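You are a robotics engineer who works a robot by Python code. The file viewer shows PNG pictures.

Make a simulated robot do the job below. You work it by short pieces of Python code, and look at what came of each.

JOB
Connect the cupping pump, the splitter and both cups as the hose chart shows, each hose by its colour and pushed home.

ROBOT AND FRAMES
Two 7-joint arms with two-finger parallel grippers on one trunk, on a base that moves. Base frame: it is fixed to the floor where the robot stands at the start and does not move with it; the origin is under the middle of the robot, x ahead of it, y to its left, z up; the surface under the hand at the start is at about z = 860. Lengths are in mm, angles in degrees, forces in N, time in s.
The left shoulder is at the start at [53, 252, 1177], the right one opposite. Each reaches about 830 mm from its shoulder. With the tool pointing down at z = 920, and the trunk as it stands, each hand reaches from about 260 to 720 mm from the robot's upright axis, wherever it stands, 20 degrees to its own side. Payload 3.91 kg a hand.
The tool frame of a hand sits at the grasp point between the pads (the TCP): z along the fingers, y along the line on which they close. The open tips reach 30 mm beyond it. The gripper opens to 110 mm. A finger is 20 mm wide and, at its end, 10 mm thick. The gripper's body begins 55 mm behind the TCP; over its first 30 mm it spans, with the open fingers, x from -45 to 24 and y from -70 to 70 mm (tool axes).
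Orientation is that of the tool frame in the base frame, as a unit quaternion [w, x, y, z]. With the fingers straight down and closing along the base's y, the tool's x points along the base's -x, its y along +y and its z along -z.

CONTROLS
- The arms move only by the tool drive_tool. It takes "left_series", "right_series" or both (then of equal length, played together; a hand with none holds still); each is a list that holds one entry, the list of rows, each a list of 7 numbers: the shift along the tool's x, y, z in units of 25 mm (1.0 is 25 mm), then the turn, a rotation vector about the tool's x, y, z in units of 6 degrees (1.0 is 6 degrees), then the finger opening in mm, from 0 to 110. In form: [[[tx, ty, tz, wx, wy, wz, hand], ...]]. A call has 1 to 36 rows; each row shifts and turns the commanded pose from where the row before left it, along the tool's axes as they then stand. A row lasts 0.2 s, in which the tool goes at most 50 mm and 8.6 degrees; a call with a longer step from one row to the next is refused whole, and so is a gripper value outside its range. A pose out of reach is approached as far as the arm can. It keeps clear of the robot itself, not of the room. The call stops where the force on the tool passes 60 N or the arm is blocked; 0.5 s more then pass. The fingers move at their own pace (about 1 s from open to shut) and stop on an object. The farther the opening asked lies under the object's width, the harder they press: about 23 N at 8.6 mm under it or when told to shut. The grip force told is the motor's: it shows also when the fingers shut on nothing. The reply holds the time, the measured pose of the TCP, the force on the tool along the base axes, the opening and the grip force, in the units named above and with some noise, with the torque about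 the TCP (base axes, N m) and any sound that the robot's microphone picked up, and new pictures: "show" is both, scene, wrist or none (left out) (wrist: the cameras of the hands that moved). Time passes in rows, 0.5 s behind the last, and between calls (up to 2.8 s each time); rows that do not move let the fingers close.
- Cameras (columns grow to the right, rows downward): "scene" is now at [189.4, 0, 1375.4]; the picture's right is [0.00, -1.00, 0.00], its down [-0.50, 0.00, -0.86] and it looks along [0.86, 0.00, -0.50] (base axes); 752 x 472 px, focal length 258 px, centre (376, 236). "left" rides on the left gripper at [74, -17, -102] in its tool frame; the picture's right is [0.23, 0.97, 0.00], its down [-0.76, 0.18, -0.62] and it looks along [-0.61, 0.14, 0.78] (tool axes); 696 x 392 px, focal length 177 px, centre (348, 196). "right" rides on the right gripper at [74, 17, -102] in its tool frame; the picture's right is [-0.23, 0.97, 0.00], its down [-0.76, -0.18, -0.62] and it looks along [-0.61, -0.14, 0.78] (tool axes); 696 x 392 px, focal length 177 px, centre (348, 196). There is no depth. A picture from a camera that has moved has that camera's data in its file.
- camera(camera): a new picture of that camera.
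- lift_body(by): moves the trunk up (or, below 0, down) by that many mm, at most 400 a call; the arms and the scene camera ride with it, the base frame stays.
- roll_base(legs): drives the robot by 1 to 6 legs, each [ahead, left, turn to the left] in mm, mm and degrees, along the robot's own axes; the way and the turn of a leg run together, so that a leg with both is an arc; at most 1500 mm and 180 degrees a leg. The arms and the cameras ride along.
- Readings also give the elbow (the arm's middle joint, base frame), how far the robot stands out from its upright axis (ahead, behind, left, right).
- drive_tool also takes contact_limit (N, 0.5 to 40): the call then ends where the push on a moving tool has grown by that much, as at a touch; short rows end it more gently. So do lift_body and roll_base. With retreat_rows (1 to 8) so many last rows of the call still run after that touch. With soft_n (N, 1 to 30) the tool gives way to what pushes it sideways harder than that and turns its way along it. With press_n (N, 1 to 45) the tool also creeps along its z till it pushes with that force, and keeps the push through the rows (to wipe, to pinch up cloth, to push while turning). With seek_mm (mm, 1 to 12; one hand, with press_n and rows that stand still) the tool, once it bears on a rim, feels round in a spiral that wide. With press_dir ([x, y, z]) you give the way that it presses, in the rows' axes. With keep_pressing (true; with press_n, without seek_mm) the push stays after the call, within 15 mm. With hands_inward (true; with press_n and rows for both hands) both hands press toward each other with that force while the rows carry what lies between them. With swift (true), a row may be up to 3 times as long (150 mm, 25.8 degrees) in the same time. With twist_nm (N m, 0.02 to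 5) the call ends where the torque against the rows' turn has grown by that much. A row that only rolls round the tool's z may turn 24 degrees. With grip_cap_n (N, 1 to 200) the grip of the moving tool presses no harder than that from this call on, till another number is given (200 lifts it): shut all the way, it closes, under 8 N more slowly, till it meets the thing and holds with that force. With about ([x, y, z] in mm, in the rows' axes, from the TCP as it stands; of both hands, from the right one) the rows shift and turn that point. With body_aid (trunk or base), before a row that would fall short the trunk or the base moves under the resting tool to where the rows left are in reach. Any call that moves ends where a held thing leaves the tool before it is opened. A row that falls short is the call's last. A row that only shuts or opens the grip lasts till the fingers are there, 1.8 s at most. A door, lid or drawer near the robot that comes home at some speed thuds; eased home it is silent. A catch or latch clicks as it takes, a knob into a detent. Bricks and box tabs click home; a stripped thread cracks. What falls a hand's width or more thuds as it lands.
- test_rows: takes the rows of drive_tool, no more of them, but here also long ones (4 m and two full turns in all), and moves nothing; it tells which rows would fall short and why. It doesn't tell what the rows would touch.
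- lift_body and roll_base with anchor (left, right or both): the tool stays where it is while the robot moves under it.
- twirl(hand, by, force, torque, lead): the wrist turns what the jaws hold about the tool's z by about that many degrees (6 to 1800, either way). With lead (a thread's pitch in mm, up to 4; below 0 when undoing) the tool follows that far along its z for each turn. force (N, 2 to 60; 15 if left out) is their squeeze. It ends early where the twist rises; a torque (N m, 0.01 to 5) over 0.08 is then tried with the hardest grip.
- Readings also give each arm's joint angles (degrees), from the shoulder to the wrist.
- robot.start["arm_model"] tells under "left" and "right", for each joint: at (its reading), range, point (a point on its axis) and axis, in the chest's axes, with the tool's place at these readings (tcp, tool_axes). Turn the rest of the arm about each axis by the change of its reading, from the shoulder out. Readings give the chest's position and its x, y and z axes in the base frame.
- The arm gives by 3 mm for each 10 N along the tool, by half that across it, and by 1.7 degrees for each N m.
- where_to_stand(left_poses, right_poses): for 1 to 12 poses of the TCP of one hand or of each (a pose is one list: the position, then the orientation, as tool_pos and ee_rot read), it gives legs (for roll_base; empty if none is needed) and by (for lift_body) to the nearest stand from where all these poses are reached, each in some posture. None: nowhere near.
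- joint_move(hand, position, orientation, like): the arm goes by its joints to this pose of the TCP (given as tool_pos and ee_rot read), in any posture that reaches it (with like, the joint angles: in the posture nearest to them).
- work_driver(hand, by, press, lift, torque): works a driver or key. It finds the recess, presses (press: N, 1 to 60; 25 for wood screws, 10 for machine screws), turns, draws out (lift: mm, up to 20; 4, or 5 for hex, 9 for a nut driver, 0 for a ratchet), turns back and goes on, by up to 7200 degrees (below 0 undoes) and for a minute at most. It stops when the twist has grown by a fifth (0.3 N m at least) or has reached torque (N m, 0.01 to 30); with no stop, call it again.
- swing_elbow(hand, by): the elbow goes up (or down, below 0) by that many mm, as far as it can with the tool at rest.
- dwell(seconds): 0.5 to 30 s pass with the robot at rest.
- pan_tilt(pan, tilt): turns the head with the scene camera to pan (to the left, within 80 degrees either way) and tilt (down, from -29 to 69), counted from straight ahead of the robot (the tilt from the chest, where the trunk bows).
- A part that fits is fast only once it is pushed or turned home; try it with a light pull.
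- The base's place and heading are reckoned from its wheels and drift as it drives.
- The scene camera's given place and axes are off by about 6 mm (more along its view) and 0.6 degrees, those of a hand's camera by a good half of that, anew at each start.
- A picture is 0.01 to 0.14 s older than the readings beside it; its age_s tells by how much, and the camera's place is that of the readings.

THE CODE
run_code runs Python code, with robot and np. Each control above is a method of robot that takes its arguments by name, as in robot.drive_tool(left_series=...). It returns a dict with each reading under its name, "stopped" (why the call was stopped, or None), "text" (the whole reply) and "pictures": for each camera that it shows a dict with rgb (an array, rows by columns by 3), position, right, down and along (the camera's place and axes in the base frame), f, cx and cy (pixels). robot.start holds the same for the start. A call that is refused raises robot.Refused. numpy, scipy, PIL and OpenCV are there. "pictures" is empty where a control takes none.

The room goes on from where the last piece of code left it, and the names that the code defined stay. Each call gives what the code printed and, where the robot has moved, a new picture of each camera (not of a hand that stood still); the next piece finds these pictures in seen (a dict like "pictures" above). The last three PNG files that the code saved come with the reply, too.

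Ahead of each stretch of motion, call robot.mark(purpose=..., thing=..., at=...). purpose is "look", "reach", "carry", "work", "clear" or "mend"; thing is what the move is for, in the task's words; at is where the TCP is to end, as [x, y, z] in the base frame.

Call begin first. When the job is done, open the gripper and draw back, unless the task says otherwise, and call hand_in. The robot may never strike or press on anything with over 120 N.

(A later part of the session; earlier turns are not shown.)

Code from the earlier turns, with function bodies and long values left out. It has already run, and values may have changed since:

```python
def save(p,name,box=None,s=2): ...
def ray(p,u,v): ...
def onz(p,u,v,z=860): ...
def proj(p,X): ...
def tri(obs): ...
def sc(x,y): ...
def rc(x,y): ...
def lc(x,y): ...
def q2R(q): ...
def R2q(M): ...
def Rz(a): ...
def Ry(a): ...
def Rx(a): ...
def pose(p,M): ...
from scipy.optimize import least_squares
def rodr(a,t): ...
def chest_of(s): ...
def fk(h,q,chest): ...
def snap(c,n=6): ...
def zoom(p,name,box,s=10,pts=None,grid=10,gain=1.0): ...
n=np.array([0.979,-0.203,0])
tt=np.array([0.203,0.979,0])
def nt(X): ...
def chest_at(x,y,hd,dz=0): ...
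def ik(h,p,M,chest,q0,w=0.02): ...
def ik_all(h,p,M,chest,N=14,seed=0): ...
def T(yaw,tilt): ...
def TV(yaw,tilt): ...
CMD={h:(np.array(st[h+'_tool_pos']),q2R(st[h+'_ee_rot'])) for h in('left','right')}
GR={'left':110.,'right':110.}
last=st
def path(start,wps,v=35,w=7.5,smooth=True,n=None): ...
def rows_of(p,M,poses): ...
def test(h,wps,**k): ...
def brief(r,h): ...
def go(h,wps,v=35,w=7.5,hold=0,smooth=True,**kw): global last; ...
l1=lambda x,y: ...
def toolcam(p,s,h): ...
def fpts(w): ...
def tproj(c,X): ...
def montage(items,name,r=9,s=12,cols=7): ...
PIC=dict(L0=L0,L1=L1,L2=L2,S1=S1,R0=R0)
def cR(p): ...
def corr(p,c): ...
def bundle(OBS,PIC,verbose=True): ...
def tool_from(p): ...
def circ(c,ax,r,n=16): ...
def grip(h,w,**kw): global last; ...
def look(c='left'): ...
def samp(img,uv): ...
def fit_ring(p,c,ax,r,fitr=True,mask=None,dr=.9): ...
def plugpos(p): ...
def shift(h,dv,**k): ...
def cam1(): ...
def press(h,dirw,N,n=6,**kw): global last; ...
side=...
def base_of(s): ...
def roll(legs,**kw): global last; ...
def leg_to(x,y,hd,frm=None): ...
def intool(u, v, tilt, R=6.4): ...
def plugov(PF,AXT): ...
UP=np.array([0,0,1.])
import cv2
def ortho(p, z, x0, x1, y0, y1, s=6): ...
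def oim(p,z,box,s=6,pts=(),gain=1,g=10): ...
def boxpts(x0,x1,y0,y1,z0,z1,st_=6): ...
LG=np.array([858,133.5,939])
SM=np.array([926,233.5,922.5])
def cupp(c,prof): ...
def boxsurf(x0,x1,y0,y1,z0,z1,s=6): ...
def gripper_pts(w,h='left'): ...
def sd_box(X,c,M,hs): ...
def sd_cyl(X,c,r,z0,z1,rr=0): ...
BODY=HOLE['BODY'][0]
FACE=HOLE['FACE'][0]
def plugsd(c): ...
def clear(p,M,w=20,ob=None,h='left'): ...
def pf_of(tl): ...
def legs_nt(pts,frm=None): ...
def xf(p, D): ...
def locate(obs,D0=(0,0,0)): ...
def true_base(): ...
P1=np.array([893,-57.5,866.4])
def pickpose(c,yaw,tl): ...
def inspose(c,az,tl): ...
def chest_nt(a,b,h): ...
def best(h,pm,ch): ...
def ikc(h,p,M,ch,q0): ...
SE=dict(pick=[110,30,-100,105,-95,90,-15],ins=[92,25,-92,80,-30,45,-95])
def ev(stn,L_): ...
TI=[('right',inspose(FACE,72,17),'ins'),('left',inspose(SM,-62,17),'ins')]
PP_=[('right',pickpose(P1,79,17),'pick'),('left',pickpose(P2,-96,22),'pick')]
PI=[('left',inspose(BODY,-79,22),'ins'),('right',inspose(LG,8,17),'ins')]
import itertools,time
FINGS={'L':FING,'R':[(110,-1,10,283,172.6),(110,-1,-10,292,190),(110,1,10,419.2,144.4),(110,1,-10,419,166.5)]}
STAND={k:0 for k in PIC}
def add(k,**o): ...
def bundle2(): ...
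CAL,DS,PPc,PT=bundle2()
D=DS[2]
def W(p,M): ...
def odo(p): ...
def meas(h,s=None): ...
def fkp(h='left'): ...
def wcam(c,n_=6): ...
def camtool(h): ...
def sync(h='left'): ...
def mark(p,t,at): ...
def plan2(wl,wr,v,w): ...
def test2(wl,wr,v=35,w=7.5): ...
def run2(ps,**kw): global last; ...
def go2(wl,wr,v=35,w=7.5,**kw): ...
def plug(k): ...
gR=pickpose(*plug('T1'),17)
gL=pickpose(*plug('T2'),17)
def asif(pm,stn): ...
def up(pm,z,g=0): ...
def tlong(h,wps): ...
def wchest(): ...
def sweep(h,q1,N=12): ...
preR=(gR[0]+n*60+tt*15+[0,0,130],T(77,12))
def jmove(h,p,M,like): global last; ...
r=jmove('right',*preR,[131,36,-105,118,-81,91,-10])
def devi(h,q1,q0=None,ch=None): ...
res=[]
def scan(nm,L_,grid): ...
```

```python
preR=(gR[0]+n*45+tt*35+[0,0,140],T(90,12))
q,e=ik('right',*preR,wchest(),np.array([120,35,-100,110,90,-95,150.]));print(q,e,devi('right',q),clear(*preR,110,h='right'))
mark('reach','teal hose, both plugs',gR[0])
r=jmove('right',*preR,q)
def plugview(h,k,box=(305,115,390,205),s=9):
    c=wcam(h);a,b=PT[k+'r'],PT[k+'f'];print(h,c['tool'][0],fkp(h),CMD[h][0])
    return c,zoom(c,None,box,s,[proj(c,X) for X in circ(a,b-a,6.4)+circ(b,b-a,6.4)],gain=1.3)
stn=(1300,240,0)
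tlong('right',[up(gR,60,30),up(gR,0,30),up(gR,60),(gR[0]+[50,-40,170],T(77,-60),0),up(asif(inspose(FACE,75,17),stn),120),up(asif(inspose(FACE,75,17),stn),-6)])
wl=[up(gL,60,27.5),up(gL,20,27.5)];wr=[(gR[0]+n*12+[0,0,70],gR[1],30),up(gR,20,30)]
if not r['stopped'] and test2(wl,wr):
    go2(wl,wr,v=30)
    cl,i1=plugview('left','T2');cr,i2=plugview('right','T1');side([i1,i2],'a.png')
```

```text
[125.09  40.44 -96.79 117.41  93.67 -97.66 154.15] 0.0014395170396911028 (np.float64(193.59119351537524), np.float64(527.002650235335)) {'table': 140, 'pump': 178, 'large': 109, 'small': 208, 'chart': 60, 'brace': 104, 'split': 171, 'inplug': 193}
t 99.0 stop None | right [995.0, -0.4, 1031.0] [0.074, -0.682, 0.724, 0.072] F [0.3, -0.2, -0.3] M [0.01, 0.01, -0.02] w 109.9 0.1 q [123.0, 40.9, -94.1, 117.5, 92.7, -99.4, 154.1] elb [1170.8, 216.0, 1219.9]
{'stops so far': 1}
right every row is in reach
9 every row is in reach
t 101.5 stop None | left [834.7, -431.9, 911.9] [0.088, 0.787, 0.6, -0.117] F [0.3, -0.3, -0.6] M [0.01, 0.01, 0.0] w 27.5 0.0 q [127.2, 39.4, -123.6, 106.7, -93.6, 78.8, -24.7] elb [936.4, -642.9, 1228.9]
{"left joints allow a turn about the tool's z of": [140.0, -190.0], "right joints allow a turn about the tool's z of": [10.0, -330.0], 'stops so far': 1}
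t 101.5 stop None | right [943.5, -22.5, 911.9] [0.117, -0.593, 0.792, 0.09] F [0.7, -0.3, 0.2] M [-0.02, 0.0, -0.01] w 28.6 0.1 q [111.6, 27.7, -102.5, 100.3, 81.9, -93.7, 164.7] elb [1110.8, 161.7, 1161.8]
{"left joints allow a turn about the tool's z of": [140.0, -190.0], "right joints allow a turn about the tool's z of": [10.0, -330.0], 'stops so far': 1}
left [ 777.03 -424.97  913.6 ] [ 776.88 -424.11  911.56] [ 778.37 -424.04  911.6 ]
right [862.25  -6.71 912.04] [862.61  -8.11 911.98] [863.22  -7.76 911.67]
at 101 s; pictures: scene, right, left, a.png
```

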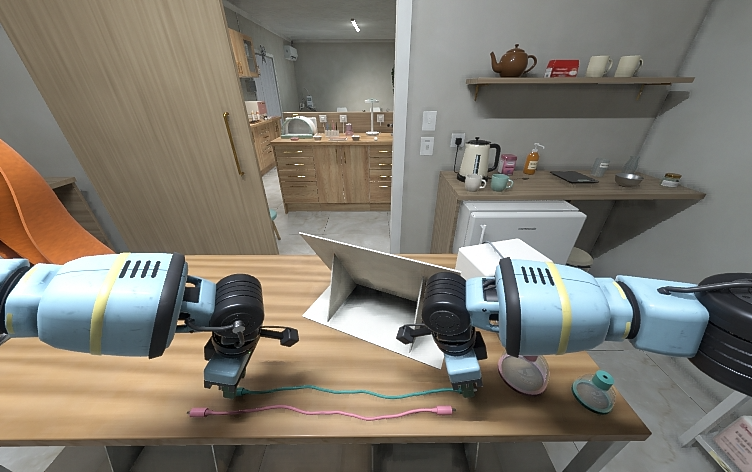

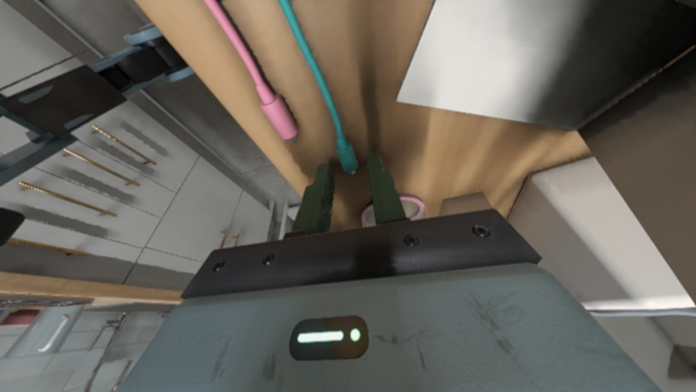

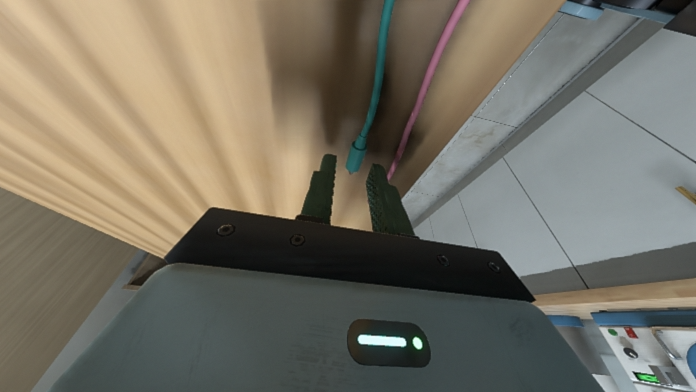

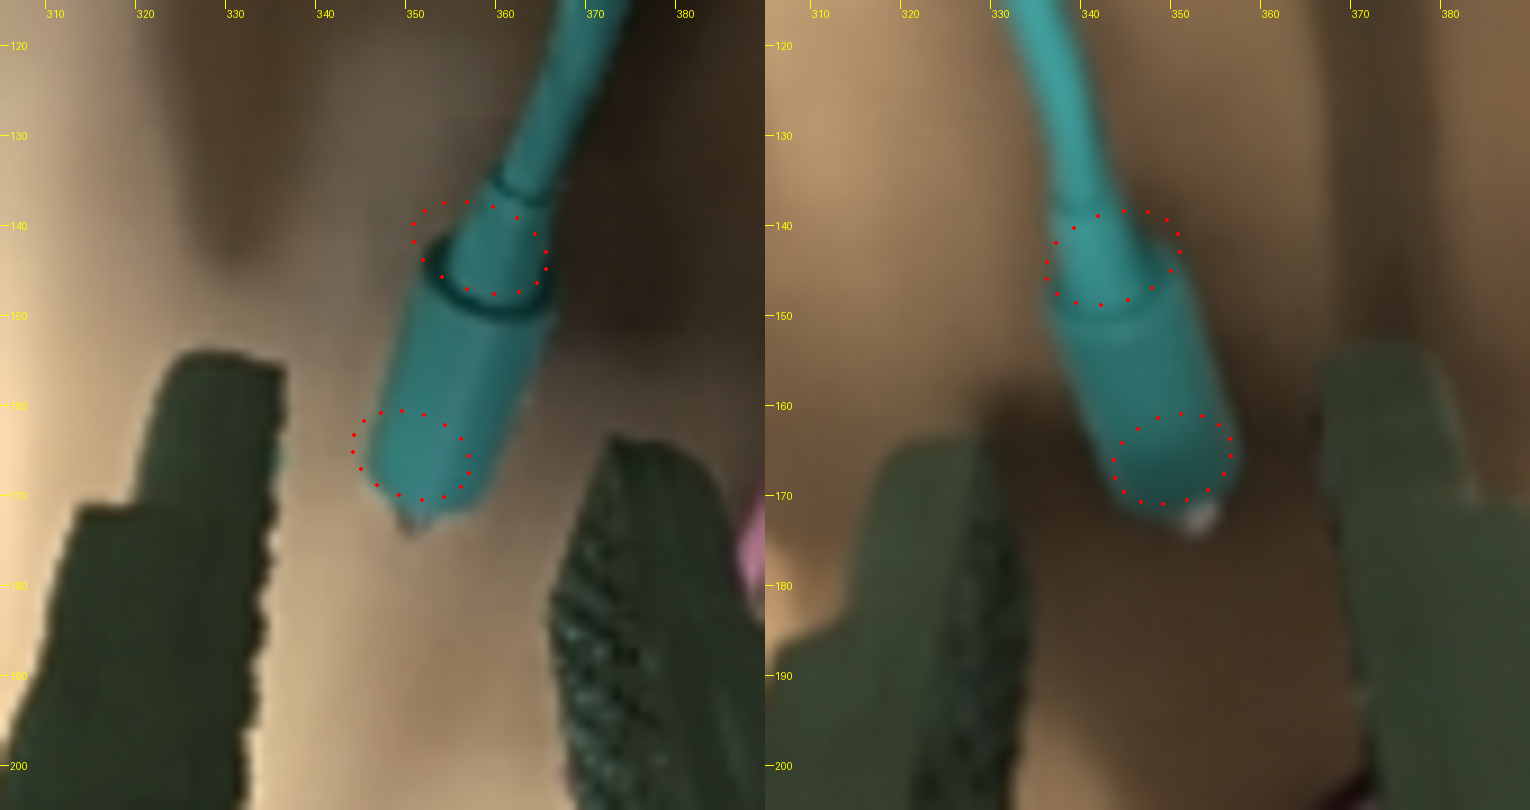

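```python
def pickcorr(h,c,ur,uf,tl):
    dz=c['tool'][0][2]-(fkp(h)[2]+meas(h)[0][2]+c['tool'][0][2]+CMD[h][0][2])/4
    a=onz(c,*ur,866.4+dz);b=onz(c,*uf,866.4+dz);yw=np.degrees(np.arctan2(*(b-a)[1::-1]))
    g=pickpose((a+b)/2,yw,tl);dv=g[0]-c['tool'][0];print(h,'yaw',yw,'len',np.linalg.norm(b-a),'dv',dv);return CMD[h][0]+dv
def touch2(tl_,tr_):
    tg={'left':tl_,'right':tr_}
    w={h:[(tg[h]+[0,0,10],CMD[h][1],GR[h]),(tg[h]-[0,0,3],CMD[h][1],GR[h])] for h in tg}
    r=go2(w['left'],w['right'],v=3,contact_limit=2.5)
    for h in tg:
        if f'({h} hand)' not in (r['stopped'] or ''):
            shift(h,np.array([0,0,-4.]),v=2,contact_limit=2.5);sync(h)
    print([ (fkp(h),tg[h]) for h in tg])
def grip2(w):
    global last
    last=robot.drive_tool(left_series=[[[0]*6+[w]]],right_series=[[[0]*6+[w]]]);GR.update(left=w,right=w);brief(last,'left');brief(last,'right')
tl_=pickcorr('left',cl,(359.4,145),(352.3,167.3),17);tr_=pickcorr('right',cr,(343.3,145.4),(350.5,167.6),17)
touch2(tl_,tr_)
def handview(h,pf=None,A=None,c=None,s=11):
    c=c or wcam(h);ct=camtool(h)
    return zoom(c,None,(318,138,383,203),s,[] if pf is None else [tproj(ct,X) for s_,r_ in((0,6.4),(-26,6.4),(-36,3)) for X in circ(pf+s_*A,A,r_)],gain=1.5)
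side([handview(h,*pf_of(17)) for h in('left','right')],'a.png')
```

```text
left yaw -101.08383699696172 len 26.737677631189392 dv [  2.44  -0.2  -20.55]
right yaw 77.82067277584419 len 27.720607533576462 dv [  2.01   0.73 -20.28]
t 103.8 stop stopped in row 9 (right hand): the force on the tool changed by as much as was asked; the commanded pose now lies on the row's line, as far along as the tool got | left [837.8, -432.3, 892.1] [0.088, 0.787, 0.6, -0.117] F [1.2, 0.1, -0.9] M [0.02, 0.03, -0.02] w 27.5 0.1 q [124.9, 39.0, -124.1, 106.3, -95.5, 77.3, -23.6] elb [934.1, -638.8, 1217.9]
{"left joints allow a turn about the tool's z of": [140.0, -190.0], "right joints allow a turn about the tool's z of": [10.0, -330.0], 'stops so far': 1, 'stopped in row 9 (right hand)': "the force on the tool changed by as much as was asked; the commanded pose now lies on the row's line, as far along as the tool got"}
t 103.8 stop stopped in row 9 (right hand): the force on the tool changed by as much as was asked; the commanded pose now lies on the row's line, as far along as the tool got | right [946.1, -21.8, 891.3] [0.118, -0.593, 0.792, 0.089] F [0.8, 1.0, 0.1] M [0.0, -0.03, -0.03] w 28.7 0.0 q [109.4, 27.6, -103.3, 99.9, 79.8, -92.4, 165.1] elb [1113.8, 162.9, 1151.9]
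{"left joints allow a turn about the tool's z of": [140.0, -190.0], "right joints allow a turn about the tool's z of": [10.0, -330.0], 'stops so far': 1, 'stopped in row 9 (right hand)': "the force on the tool changed by as much as was asked; the commanded pose now lies on the row's line, as far along as the tool got"}
t 104.9 stop stopped in row 2 (left hand): the force on the tool changed by as much as was asked; the commanded pose now lies on the row's line, as far along as the tool got | left [837.0, -432.5, 891.1] [0.088, 0.787, 0.6, -0.117] F [-0.1, 0.5, -0.3] M [-0.01, 0.03, 0.02] w 27.5 0.0 q [124.7, 39.0, -124.1, 106.2, -95.6, 77.3, -23.6] elb [931.9, -641.2, 1214.2]
{"left joints allow a turn about the tool's z of": [140.0, -190.0], 'stops so far': 1, 'stopped in row 2 (left hand)': "the force on the tool changed by as much as was asked; the commanded pose now lies on the row's line, as far along as the tool got"}
[(array([ 779.63, -424.5 ,  890.62]), array([ 780.81, -424.24,  891.05])), (array([865.34,  -7.62, 890.88]), array([865.23,  -7.02, 891.39]))]
at 105 s; pictures: scene, right, left, a.png
```

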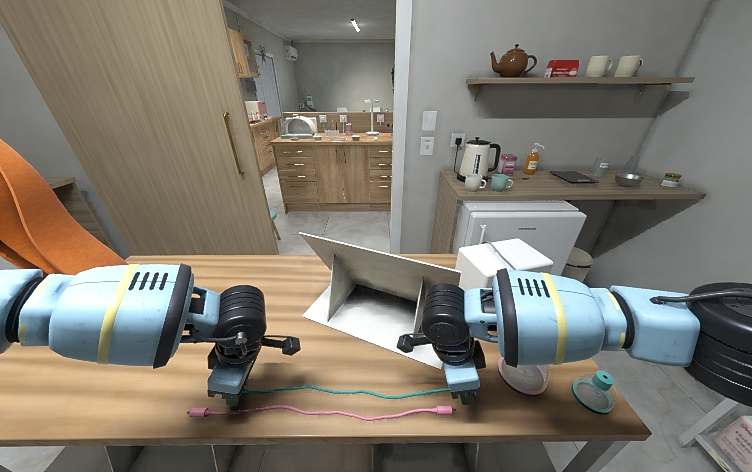

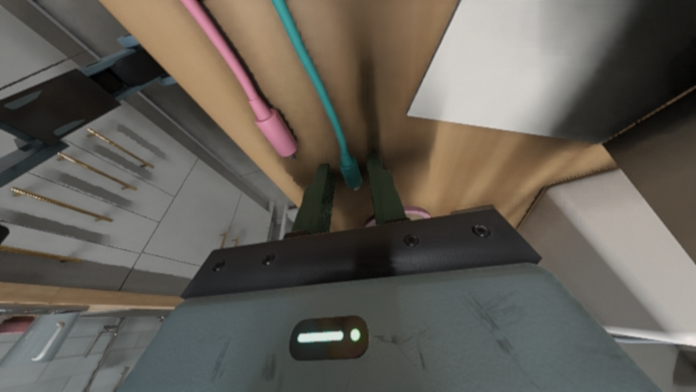

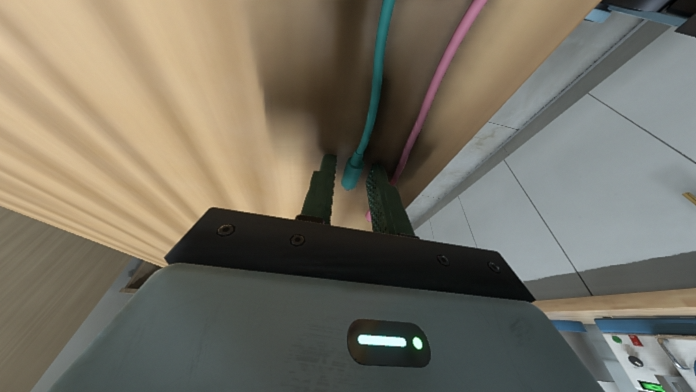

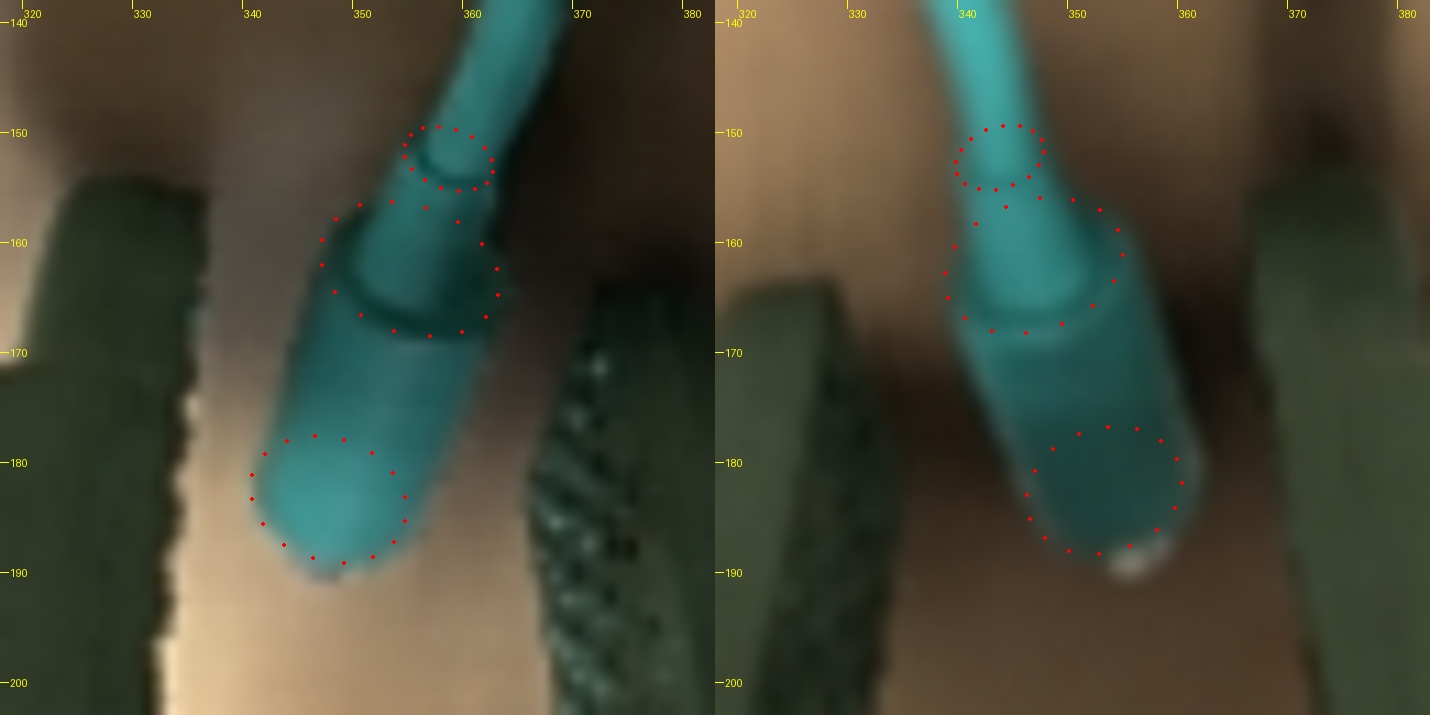

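```python
grip2(0);sync('left');sync('right')
G0={h:wcam(h) for h in('left','right')}
TILT={h:np.degrees(np.arccos(-CMD[h][1][2,2])) for h in G0};print(TILT)
YAW={h:np.degrees(np.arctan2(-CMD[h][1][0,1],CMD[h][1][1,1])) for h in G0};print(YAW)
def at_front(h,X,az,th):
    M=T(az,TILT[h]-th);return (np.array(X)-M@pf_of(TILT[h])[0],M,0)
def NT(a,b,z): return n*a+tt*b+UP*z
fl,fr=[CMD[h][0]+CMD[h][1]@pf_of(TILT[h])[0] for h in('left','right')];print(nt(fl),nt(fr))
wl=[at_front('left',fl+NT(2,3,35),YAW['left'],3),at_front('left',fl+NT(25,25,80),YAW['left'],30),at_front('left',fl+NT(50,95,120),YAW['left'],60),at_front('left',fl+NT(70,205,150),YAW['left'],86)]
wr=[at_front('right',fr+NT(4,0,35),YAW['right'],3),at_front('right',fr+NT(28,-5,85),YAW['right'],30),at_front('right',fr+NT(45,-10,125),YAW['right'],60),at_front('right',fr+NT(55,-15,150),YAW['right'],90)]
for h,w_ in(('left',wl),('right',wr)): print([min(clear(p,M,13,h=h).items(),key=lambda a:a[1]) for p,M,_ in w_])
if all(12<last[h+'_gripper_width']<14.5 for h in G0) and test2(wl,wr,v=20,w=5):
    mark('carry','teal hose to splitter FACE and small cup',inspose(FACE,75,17)[0])
    go2(wl,wr,v=20,w=5)
    side([handview(h,*pf_of(17),c=c,s=6) for h in G0 for c in(G0[h],None)],'a.png')
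```

```text
t 105.8 stop None | left [837.0, -432.6, 891.1] [0.088, 0.787, 0.6, -0.117] F [0.3, 0.1, 0.3] M [0.01, -0.03, -0.02] w 12.9 23.6 q [124.7, 39.0, -124.1, 106.3, -95.7, 77.3, -23.6] elb [931.9, -641.2, 1214.2]
{'left_mean force': [-0.06, -0.08, 0.06], 'right_mean force': [0.0, -0.06, 0.23], "left joints allow a turn about the tool's z of": [140.0, -190.0], "right joints allow a turn about the tool's z of": [10.0, -330.0], 'stops so far': 1}
t 105.8 stop None | right [946.0, -21.7, 891.4] [0.117, -0.593, 0.792, 0.09] F [-0.6, 0.1, 0.4] M [-0.01, 0.0, -0.03] w 12.8 23.0 q [109.4, 27.6, -103.3, 99.9, 79.8, -92.3, 165.1] elb [1113.8, 162.9, 1151.9]
{'left_mean force': [-0.06, -0.08, 0.06], 'right_mean force': [0.0, -0.06, 0.23], "left joints allow a turn about the tool's z of": [140.0, -190.0], "right joints allow a turn about the tool's z of": [10.0, -330.0], 'stops so far': 1}
{'left': np.float64(16.82993640470185), 'right': np.float64(16.97100898715209)}
{'left': np.float64(-102.10190687900423), 'right': np.float64(76.95067885921327)}
[ 850. -279.  867.] [849. 191. 866.]
[('table', 36), ('table', 88), ('table', 130), ('table', 158)]
[('table', 36), ('chart', 58), ('chart', 95), ('large', 102)]
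21 every row is in reach
t 110.5 stop None | left [944.8, -297.5, 1040.5] [-0.344, 0.655, 0.5, 0.451] F [-0.9, 0.7, -0.4] M [0.0, -0.04, -0.01] w 12.9 23.3 q [106.0, 63.0, -95.3, 123.2, -37.0, 31.1, -69.2] elb [1004.9, -757.0, 1153.2]
{"left joints allow a turn about the tool's z of": [120.0, -300.0], "right joints allow a turn about the tool's z of": [80.0, -300.0], 'stops so far': 1}
t 110.5 stop None | right [1007.8, -2.8, 1039.2] [-0.475, -0.482, 0.644, -0.357] F [-0.3, -0.2, 0.2] M [-0.02, 0.01, -0.04] w 12.8 23.1 q [80.0, 71.9, -66.7, 116.1, 147.2, -47.5, 102.2] elb [1345.8, 285.6, 1119.6]
{"left joints allow a turn about the tool's z of": [120.0, -300.0], "right joints allow a turn about the tool's z of": [80.0, -300.0], 'stops so far': 1}
at 110 s; pictures: scene, right, left, a.png
```

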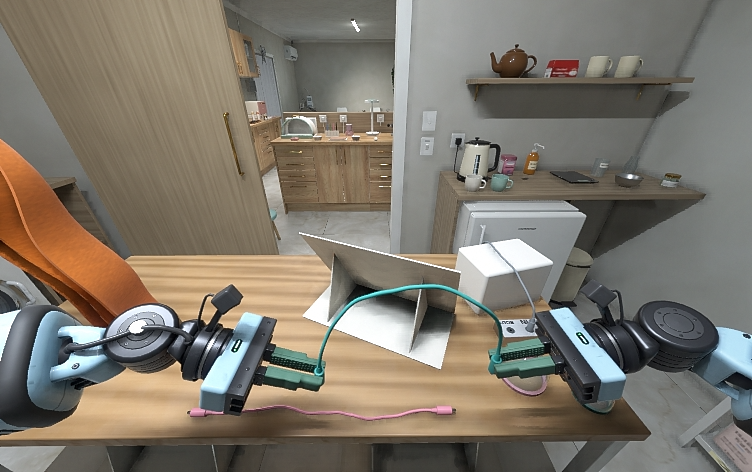

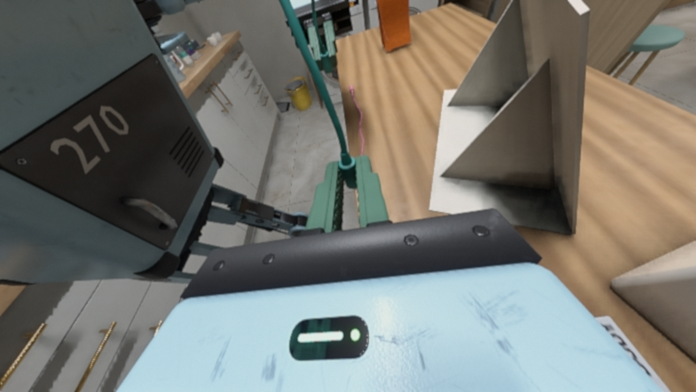

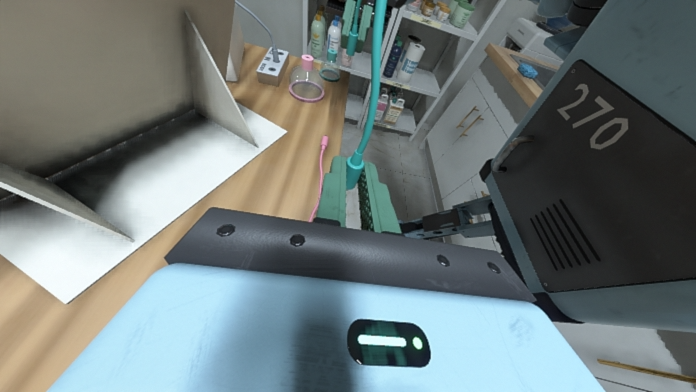

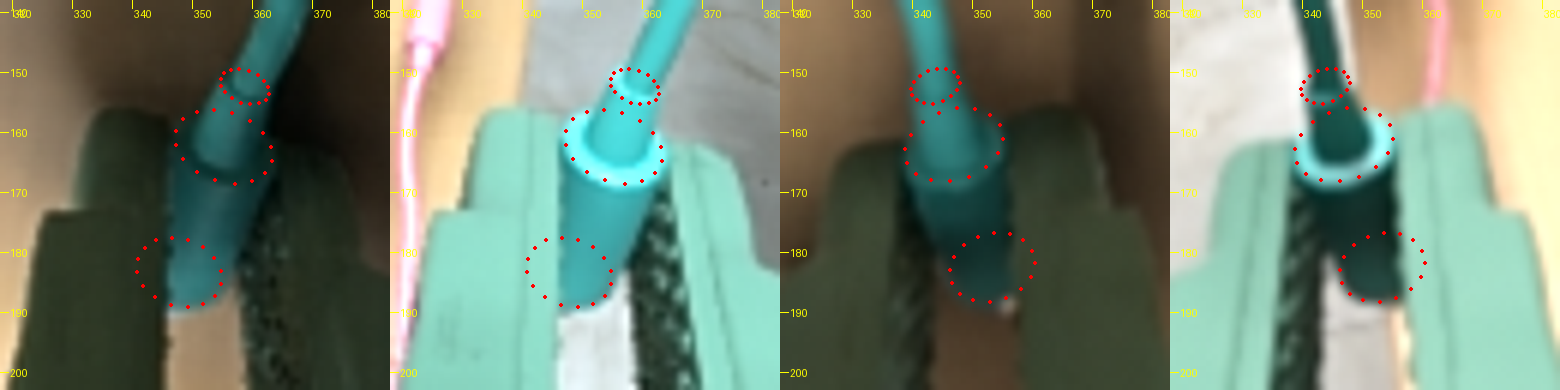

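```python
r=roll(legs_nt([(1295,240,180)],true_base()))
ws=wcam('scene')
LM={k:PT[k] for k in('large','small','BODY','FACE','spBR','spFR','spBL','spFL','plate','P1f','P2r')}
montage([(k,ws,*proj(ws,X)) for k,X in LM.items()],'a.png',cols=6)
```

```text
t 113.4 stop None | left [983.6, -64.4, 1040.3] [-0.343, 0.655, 0.5, 0.45] F [0.2, 0.3, 0.0] M [-0.02, 0.01, 0.01] w 12.9 23.0 q [106.0, 63.0, -95.2, 123.1, -37.0, 31.3, -69.1] elb [1041.7, -522.6, 1154.1]
{'stops so far': 1}
[1401.6, -68.0, 164.9] [473.0, 280.0, 602.0, 633.0]
at 113 s; pictures: scene, right, left, a.png
```

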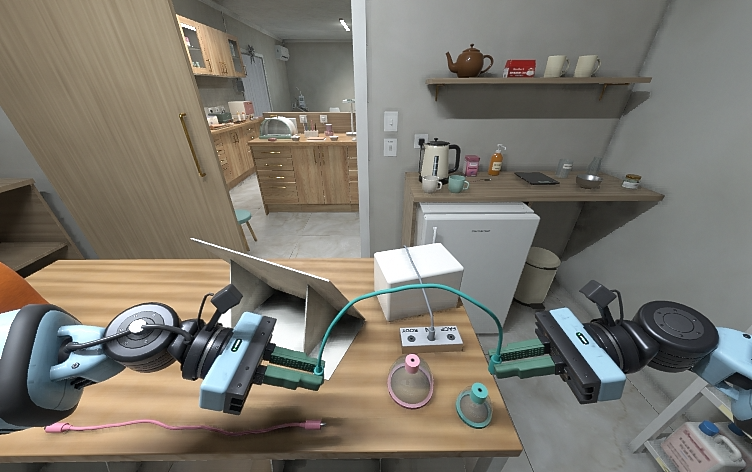

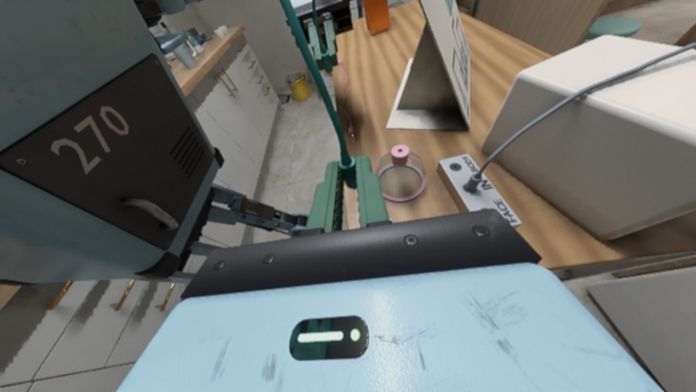

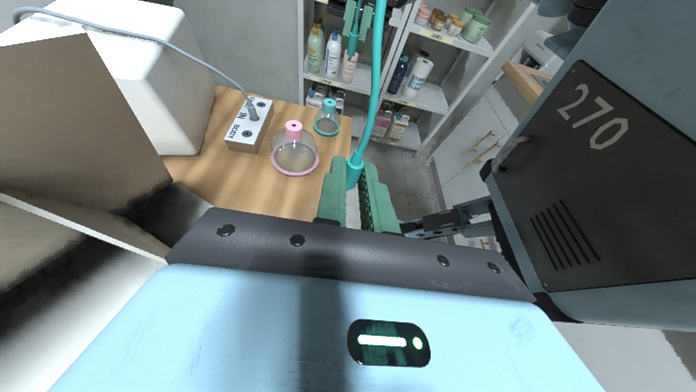

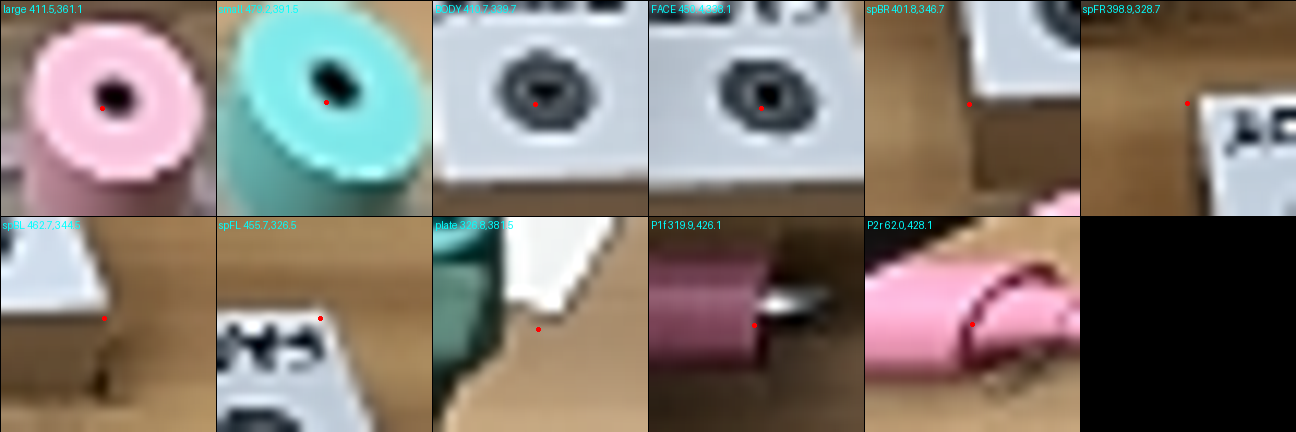

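```python
def hole(c,X,search=4.5):
    s=6;R_=search+5;o=ortho(c,X[2],X[0]-R_,X[0]+R_,X[1]-R_,X[1]+R_,s).mean(2).astype(np.float32)
    g=np.arange(-4.5*s,4.5*s+1)/s;rr=np.hypot(*np.meshgrid(g,g));k=cv2.GaussianBlur((rr>2.6).astype(np.float32),(0,0),4)
    m=cv2.matchTemplate(o,k,cv2.TM_CCOEFF_NORMED);i,j=np.unravel_index(m.argmax(),m.shape)
    return np.array([X[0]+R_-(i/s+4.5),X[1]+R_-(j/s+4.5),X[2]]),float(m.max())
def addpic(name,c,stand,keys):
    PIC[name]=c['raw'];STAND[name]=stand;it=[]
    for k in keys:
        X,q=hole(c,PT[k]);print(name,k,X-PT[k],round(q,2))
        if q>.7: add(k,**{name:tuple(proj(c,X))});it.append((name+k,c,*proj(c,X)))
    return it
DS[3]=np.array(D);wl_=wcam('left');wr_=wcam('right')
it=addpic('S11',ws,3,['large','small','BODY','FACE'])+addpic('L11',wl_,3,['large','small','BODY','FACE'])+addpic('R11',wr_,3,['large','BODY'])
add('plate',S11=(328.6,380.5),R11=(386.3,127.6));add('P1f',S11=(320.6,424.9));add('spFR',S11=(399.6,328));add('spBL',S11=(463.3,343.8))
PIC['R10']=cr['raw'];STAND['R10']=2;add('plate',R10=(396.8,100.7));add('T1r',R10=(343.3,145.4));add('T1f',R10=(350.5,167.2))
FINGS['R']+=[(28.6,-1,10,329,162.8),(28.6,1,10,366.4,154.6)]
montage(it+[('plate',wr_,386.3,127.6),('plate',cr,396.8,100.7)],'a.png',cols=6)
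CAL,DS,PPc,PT=bundle2();D=DS[3]
for k in('large','small','BODY','FACE'): print(k,PT[k])
LG[:]=PT['large'];SM[:]=PT['small'];BODY[:]=PT['BODY'];FACE[:]=PT['FACE']
sync('left');sync('right')
wl=[at_front('left',NT(905,255,1000),-92,86)]
wr=[at_front('right',FACE+NT(40,3,95),76,90),at_front('right',FACE+NT(14,0,32),75,90)]
for h,w_ in(('left',wl),('right',wr)): print([clear(p,M,13,h=h) for p,M,_ in w_])
test2(wl,wr+[at_front('right',FACE-UP*7,75,90)],v=20,w=5)
```

```text
S11 large [-1.33  2.5   0.  ] 0.96
S11 small [-2.    2.67  0.  ] 0.95
S11 BODY [-2.33  2.67  0.  ] 0.91
S11 FACE [-2.5   2.83  0.  ] 0.91
L11 large [2.67 1.83 0.  ] 0.97
L11 small [2.   2.67 0.  ] 0.94
L11 BODY [1.33 2.   0.  ] 0.91
L11 FACE [1.5  2.33 0.  ] 0.91
R11 large [0.17 2.83 0.  ] 0.96
R11 BODY [-1.  2.  0.] 0.92
{'L': array([-3.38,  0.83,  4.  ,  0.59,  0.11,  0.09]), 'S': array([-4.21,  0.59, -0.74,  0.56,  0.1 ,  0.15]), 'R': array([-1.48, -1.14,  2.45, -0.38,  0.02, -0.37])} {0: array([0., 0., 0.]), 1: array([-0.65, -1.2 , -0.01]), 2: array([-79.61, -40.95,   3.28]), 3: array([-80.07, -40.91,   3.17])} [ 1.01 -0.16 -0.38] rms 0.7434866170943322 4.242295678752347
large [857.47 133.05 939.65]
small [925.33 232.77 923.59]
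BODY [773.39 163.07 887.41]
FACE [787.61 252.22 886.99]
[{'table': 142, 'pump': 231, 'large': 102, 'small': 173, 'chart': 98, 'brace': 112, 'split': 193, 'inplug': 204}]
[{'table': 120, 'pump': 110, 'large': 107, 'small': 94, 'chart': 223, 'brace': 287, 'split': 101, 'inplug': 63}, {'table': 58, 'pump': 82, 'large': 81, 'small': 83, 'chart': 208, 'brace': 274, 'split': 37, 'inplug': 35}]
13 every row is in reach
at 113 s; pictures: scene, a.png
```

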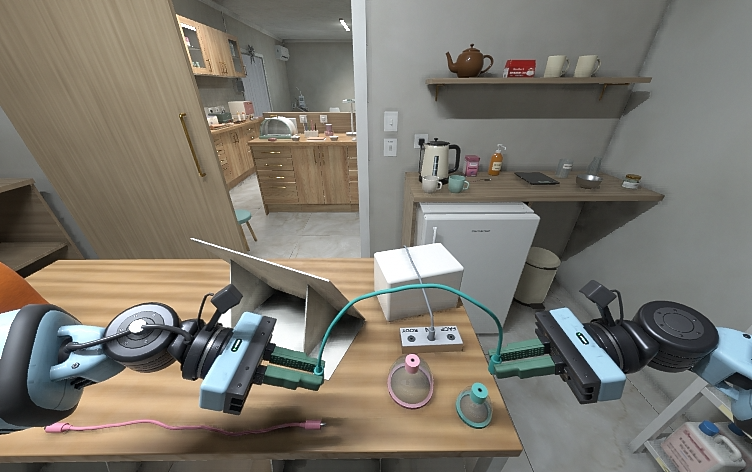

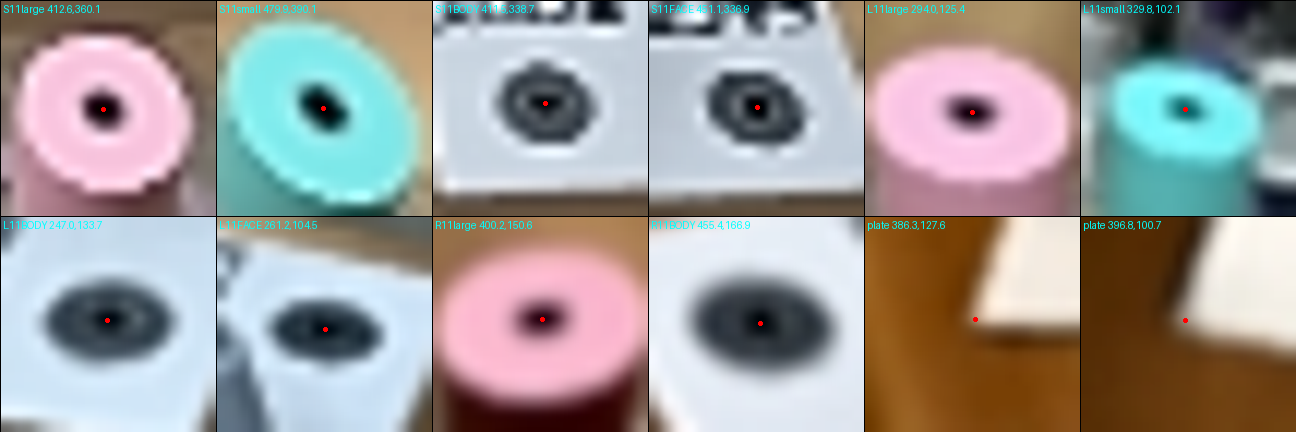

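```python
wr=[at_front('right',FACE+NT(75,3,90),76,90),at_front('right',FACE+NT(33,0,25),75,90)]
mark('carry','teal hose to splitter FACE',inspose(FACE,75,17)[0])
go2(wl,wr,v=20,w=5)
c1=wcam('right');PFH={h:pf_of(TILT[h]) for h in TILT}
def front(c,h): return c['tool'][0]+c['tool'][1]@PFH[h][0]
hf,q=hole(c1,FACE);print(hf,q,hf-FACE,front(c1,'right'),c1['tool'][1]@PFH['right'][1],hole(c1,LG)[0]-LG)
side([zoom(c1,None,(320,120,420,220),8,[proj(c1,hf)]),handview('right',*PFH['right'],c=c1)],'a.png')
```

```text
t 116.0 stop None | left [1019.3, 26.6, 1025.2] [-0.383, 0.608, 0.555, 0.419] F [-0.1, -0.1, -0.1] M [0.0, 0.0, -0.05] w 12.9 22.7 q [128.0, 41.8, -124.8, 129.7, -49.2, -7.6, -45.3] elb [983.0, -427.8, 1230.9]
{"left joints allow a turn about the tool's z of": [160.0, -360.0], "right joints allow a turn about the tool's z of": [90.0, -280.0], 'stops so far': 1}
t 116.0 stop None | right [923.2, 258.0, 935.0] [-0.48, -0.47, 0.654, -0.348] F [-0.8, 0.9, 0.5] M [0.03, -0.02, -0.01] w 12.8 22.8 q [78.3, 49.3, -68.4, 79.5, 145.0, -57.9, 90.1] elb [1279.3, 469.1, 1049.2]
{"left joints allow a turn about the tool's z of": [160.0, -360.0], "right joints allow a turn about the tool's z of": [90.0, -280.0], 'stops so far': 1}
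[788.27 252.06 886.99] 0.9278515577316284 [ 0.67 -0.17  0.  ] [820.95 245.95 911.73] [ 0.  0. -1.] [0.83 2.5  0.  ]
at 116 s; pictures: scene, right, left, a.png
```

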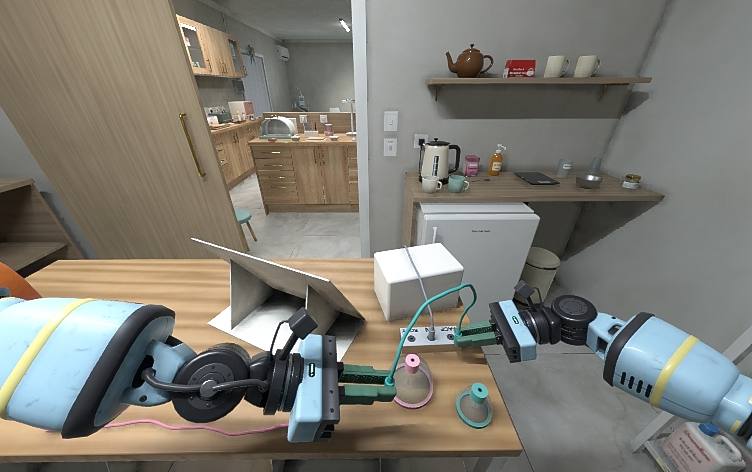

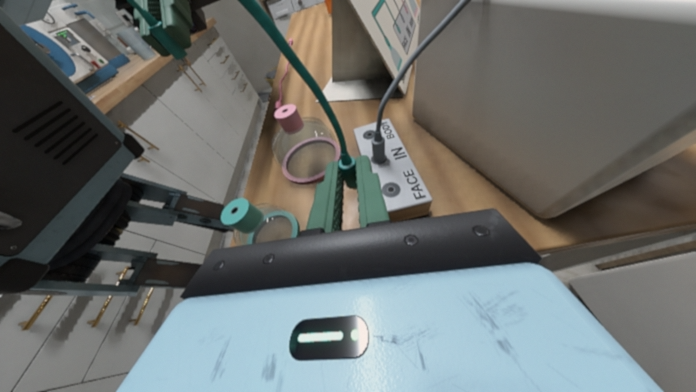

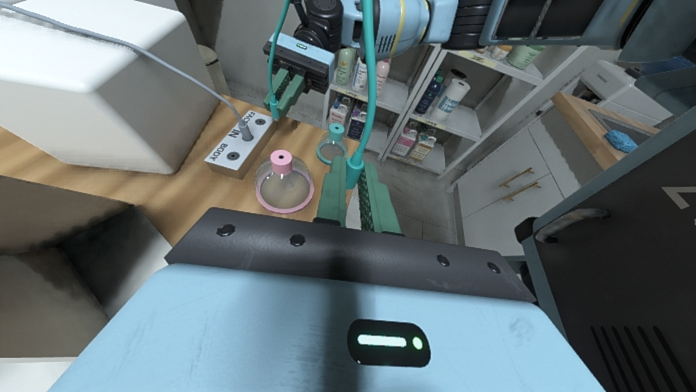

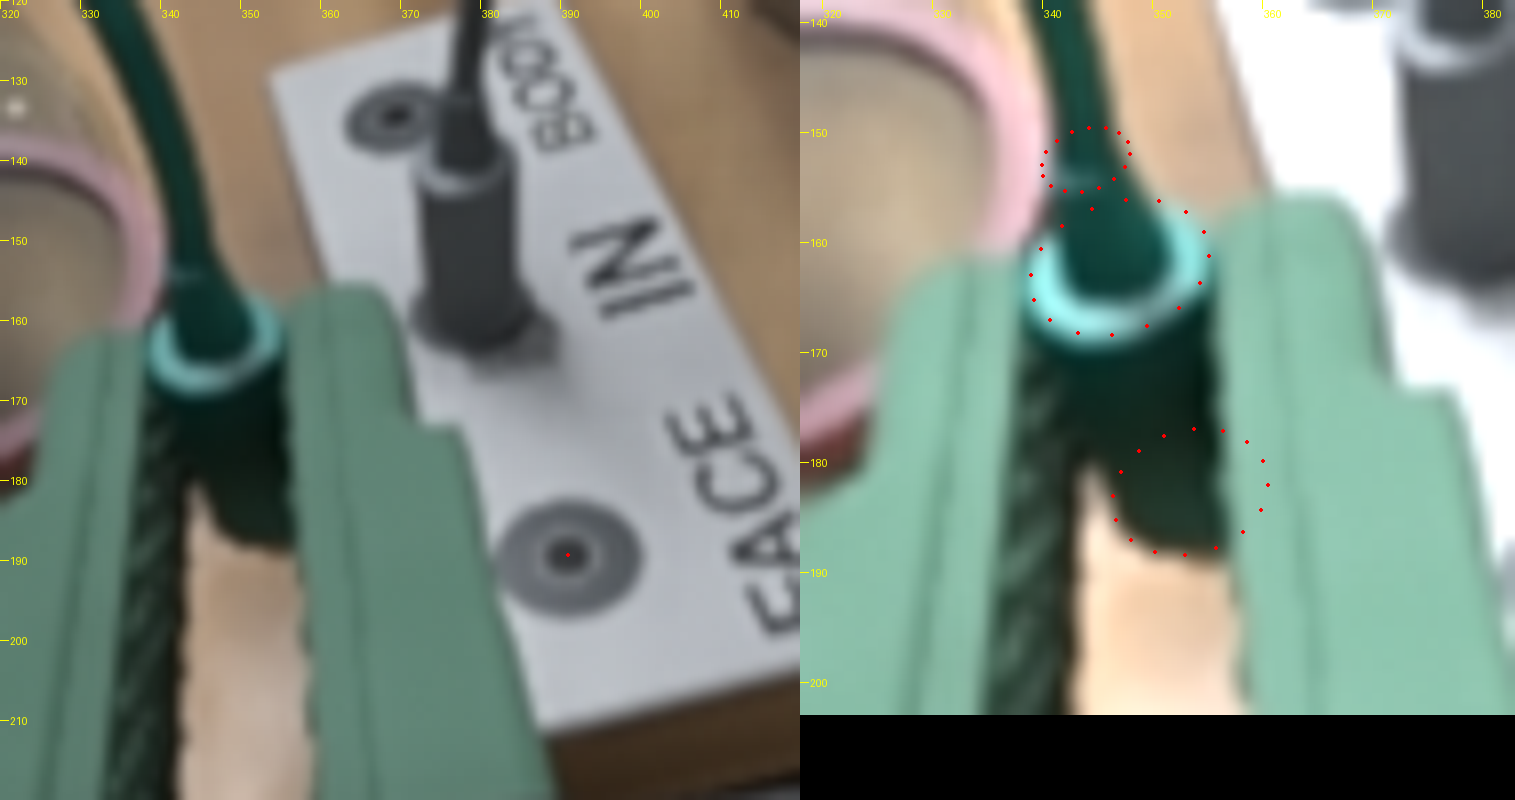

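```python
def camoff(c,keys,extra=()):
    o=list(extra)
    for k in keys:
        X,q=hole(c,PT[k])
        if q>.8: o.append((PT[k],proj(c,X)))
        else: print('no',k,q)
    s=least_squares(lambda t:np.r_[np.ravel([(proj(c,X-t)-uv)/.3 for X,uv in o]),t/[3,3,1.0]],np.zeros(3));print('off',s.x,'res',s.fun[:-3]*.3);return s.x
off=camoff(c1,['FACE','BODY','large','small'])
hf2=onz(c1,*proj(c1,hf),FACE[2]-off[2]);dv=hf2-front(c1,'right');print(dv)
p0,M0=CMD['right'];home=p0+dv
go('right',[(home+[0,0,18]+n*4,M0,0),(home+UP*12,M0,0)],v=10)
c2=wcam('right');off=camoff(c2,['large','small']);print('plug-hole',front(c2,'right')+off-FACE)
cl2=wcam('left');ws=wcam('scene')
def axisview(c,H,r=16,s=16):
    u,v=proj(c,H+UP*10);return zoom(c,None,(int(u)-r,int(v)-r,int(u)+r,int(v)+r),s,[proj(c,H+UP*z) for z in(0,4,12,25,38)],gain=1.2)
side([oim(c2,887-off[2],(765,810,230,275),11,[front(c2,'right')]+circ(front(c2,'right'),UP,8.8,20),gain=1.3),axisview(cl2,hole(cl2,FACE)[0]),axisview(ws,FACE+hole(ws,BODY)[0]-BODY)],'a.png')
```

```text
off [-0.89 -0.24  0.47] res [-0.01  0.66 -0.23 -0.01 -0.05 -0.53  0.2  -0.19]
[-32.81   5.81 -25.21]
t 117.2 stop None | right [889.5, 268.5, 921.3] [-0.479, -0.472, 0.653, -0.349] F [-0.4, 1.6, 0.4] M [-0.05, 0.02, 0.04] w 12.8 22.5 q [79.8, 42.8, -67.9, 67.6, 144.3, -63.1, 87.4] elb [1249.5, 449.5, 1040.1]
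{"right joints allow a turn about the tool's z of": [90.0, -270.0], 'stops so far': 1}
off [-0.63 -0.05  1.16] res [-0.24 -0.28  0.17  0.17]
plug-hole [-0.43  0.26 12.22]
at 117 s; pictures: scene, right, a.png
```

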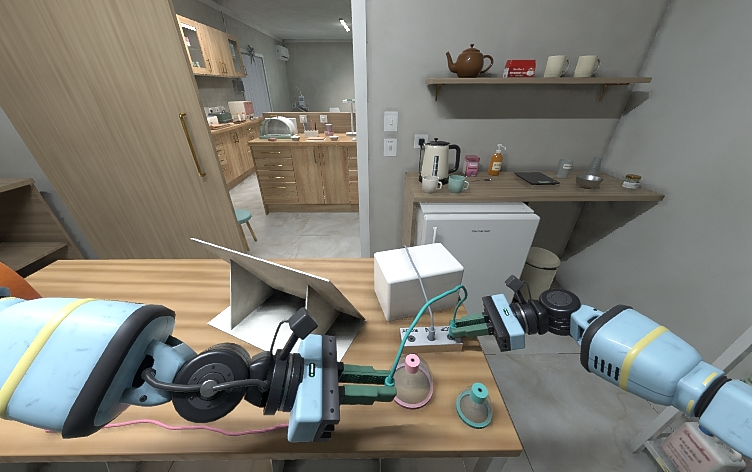

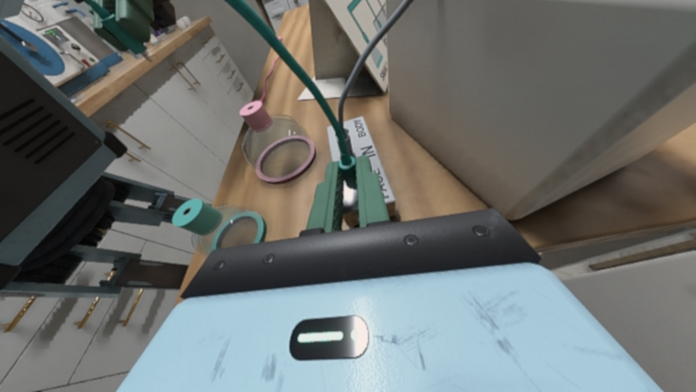

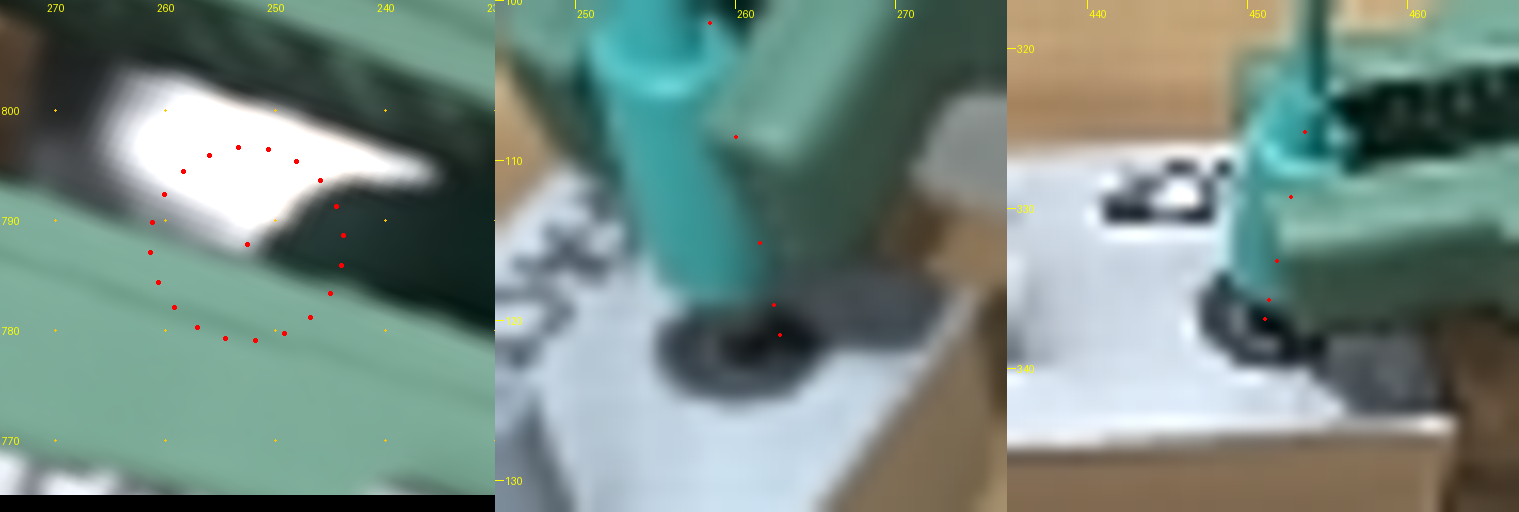

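```python
def zz(h): return (fkp(h)[2]+meas(h)[0][2]+wcam(h,1)['tool'][0][2])/3
def insert(h,lat,gap,thing,H):
    mark('work',thing,CMD[h][0]-UP*gap);p0,M0=CMD[h];z0=zz(h);lat=np.r_[lat[:2],0]
    r=go(h,[(p0+lat-UP*2.5,M0,0),(p0+lat-UP*(gap-2.5),M0,0)],v=2.5,contact_limit=6);left_=gap-(z0-zz(h));print('to go',left_)
    if left_>6: return False
    r=press(h,-UP,14,7);print('to go',gap-(z0-zz(h)));return 'snap' in str(r.get('heard'))
ok=insert('right',np.array([.5,-.2]),12.2,'push teal hose into splitter FACE',FACE)
if ok:
    z0=zz('right');mark('work','light pull on teal hose at FACE',CMD['right'][0])
    shift('right',UP*(last['right_wrist_force'][2]+3)/2,v=3.5,hold=2);print(zz('right')-z0)
zoom(wcam('left'),'a.png',(200,80,310,180),8)
```

```text
t 119.0 stop stopped in row 5 (right hand): the force on the tool changed by as much as was asked; the commanded pose now lies on the row's line, as far along as the tool got | right [889.9, 267.2, 915.8] [-0.483, -0.469, 0.651, -0.35] F [0.7, 0.1, 0.2] M [0.03, -0.02, 0.0] w 12.8 22.9 q [77.7, 41.9, -64.9, 66.6, 142.7, -64.1, 87.2] elb [1249.0, 443.3, 1033.4]
{"right joints allow a turn about the tool's z of": [90.0, -270.0], 'stops so far': 1, 'stopped in row 5 (right hand)': "the force on the tool changed by as much as was asked; the commanded pose now lies on the row's line, as far along as the tool got"}
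to go 6.6910310224129255
at 119 s; pictures: scene, right, a.png
```

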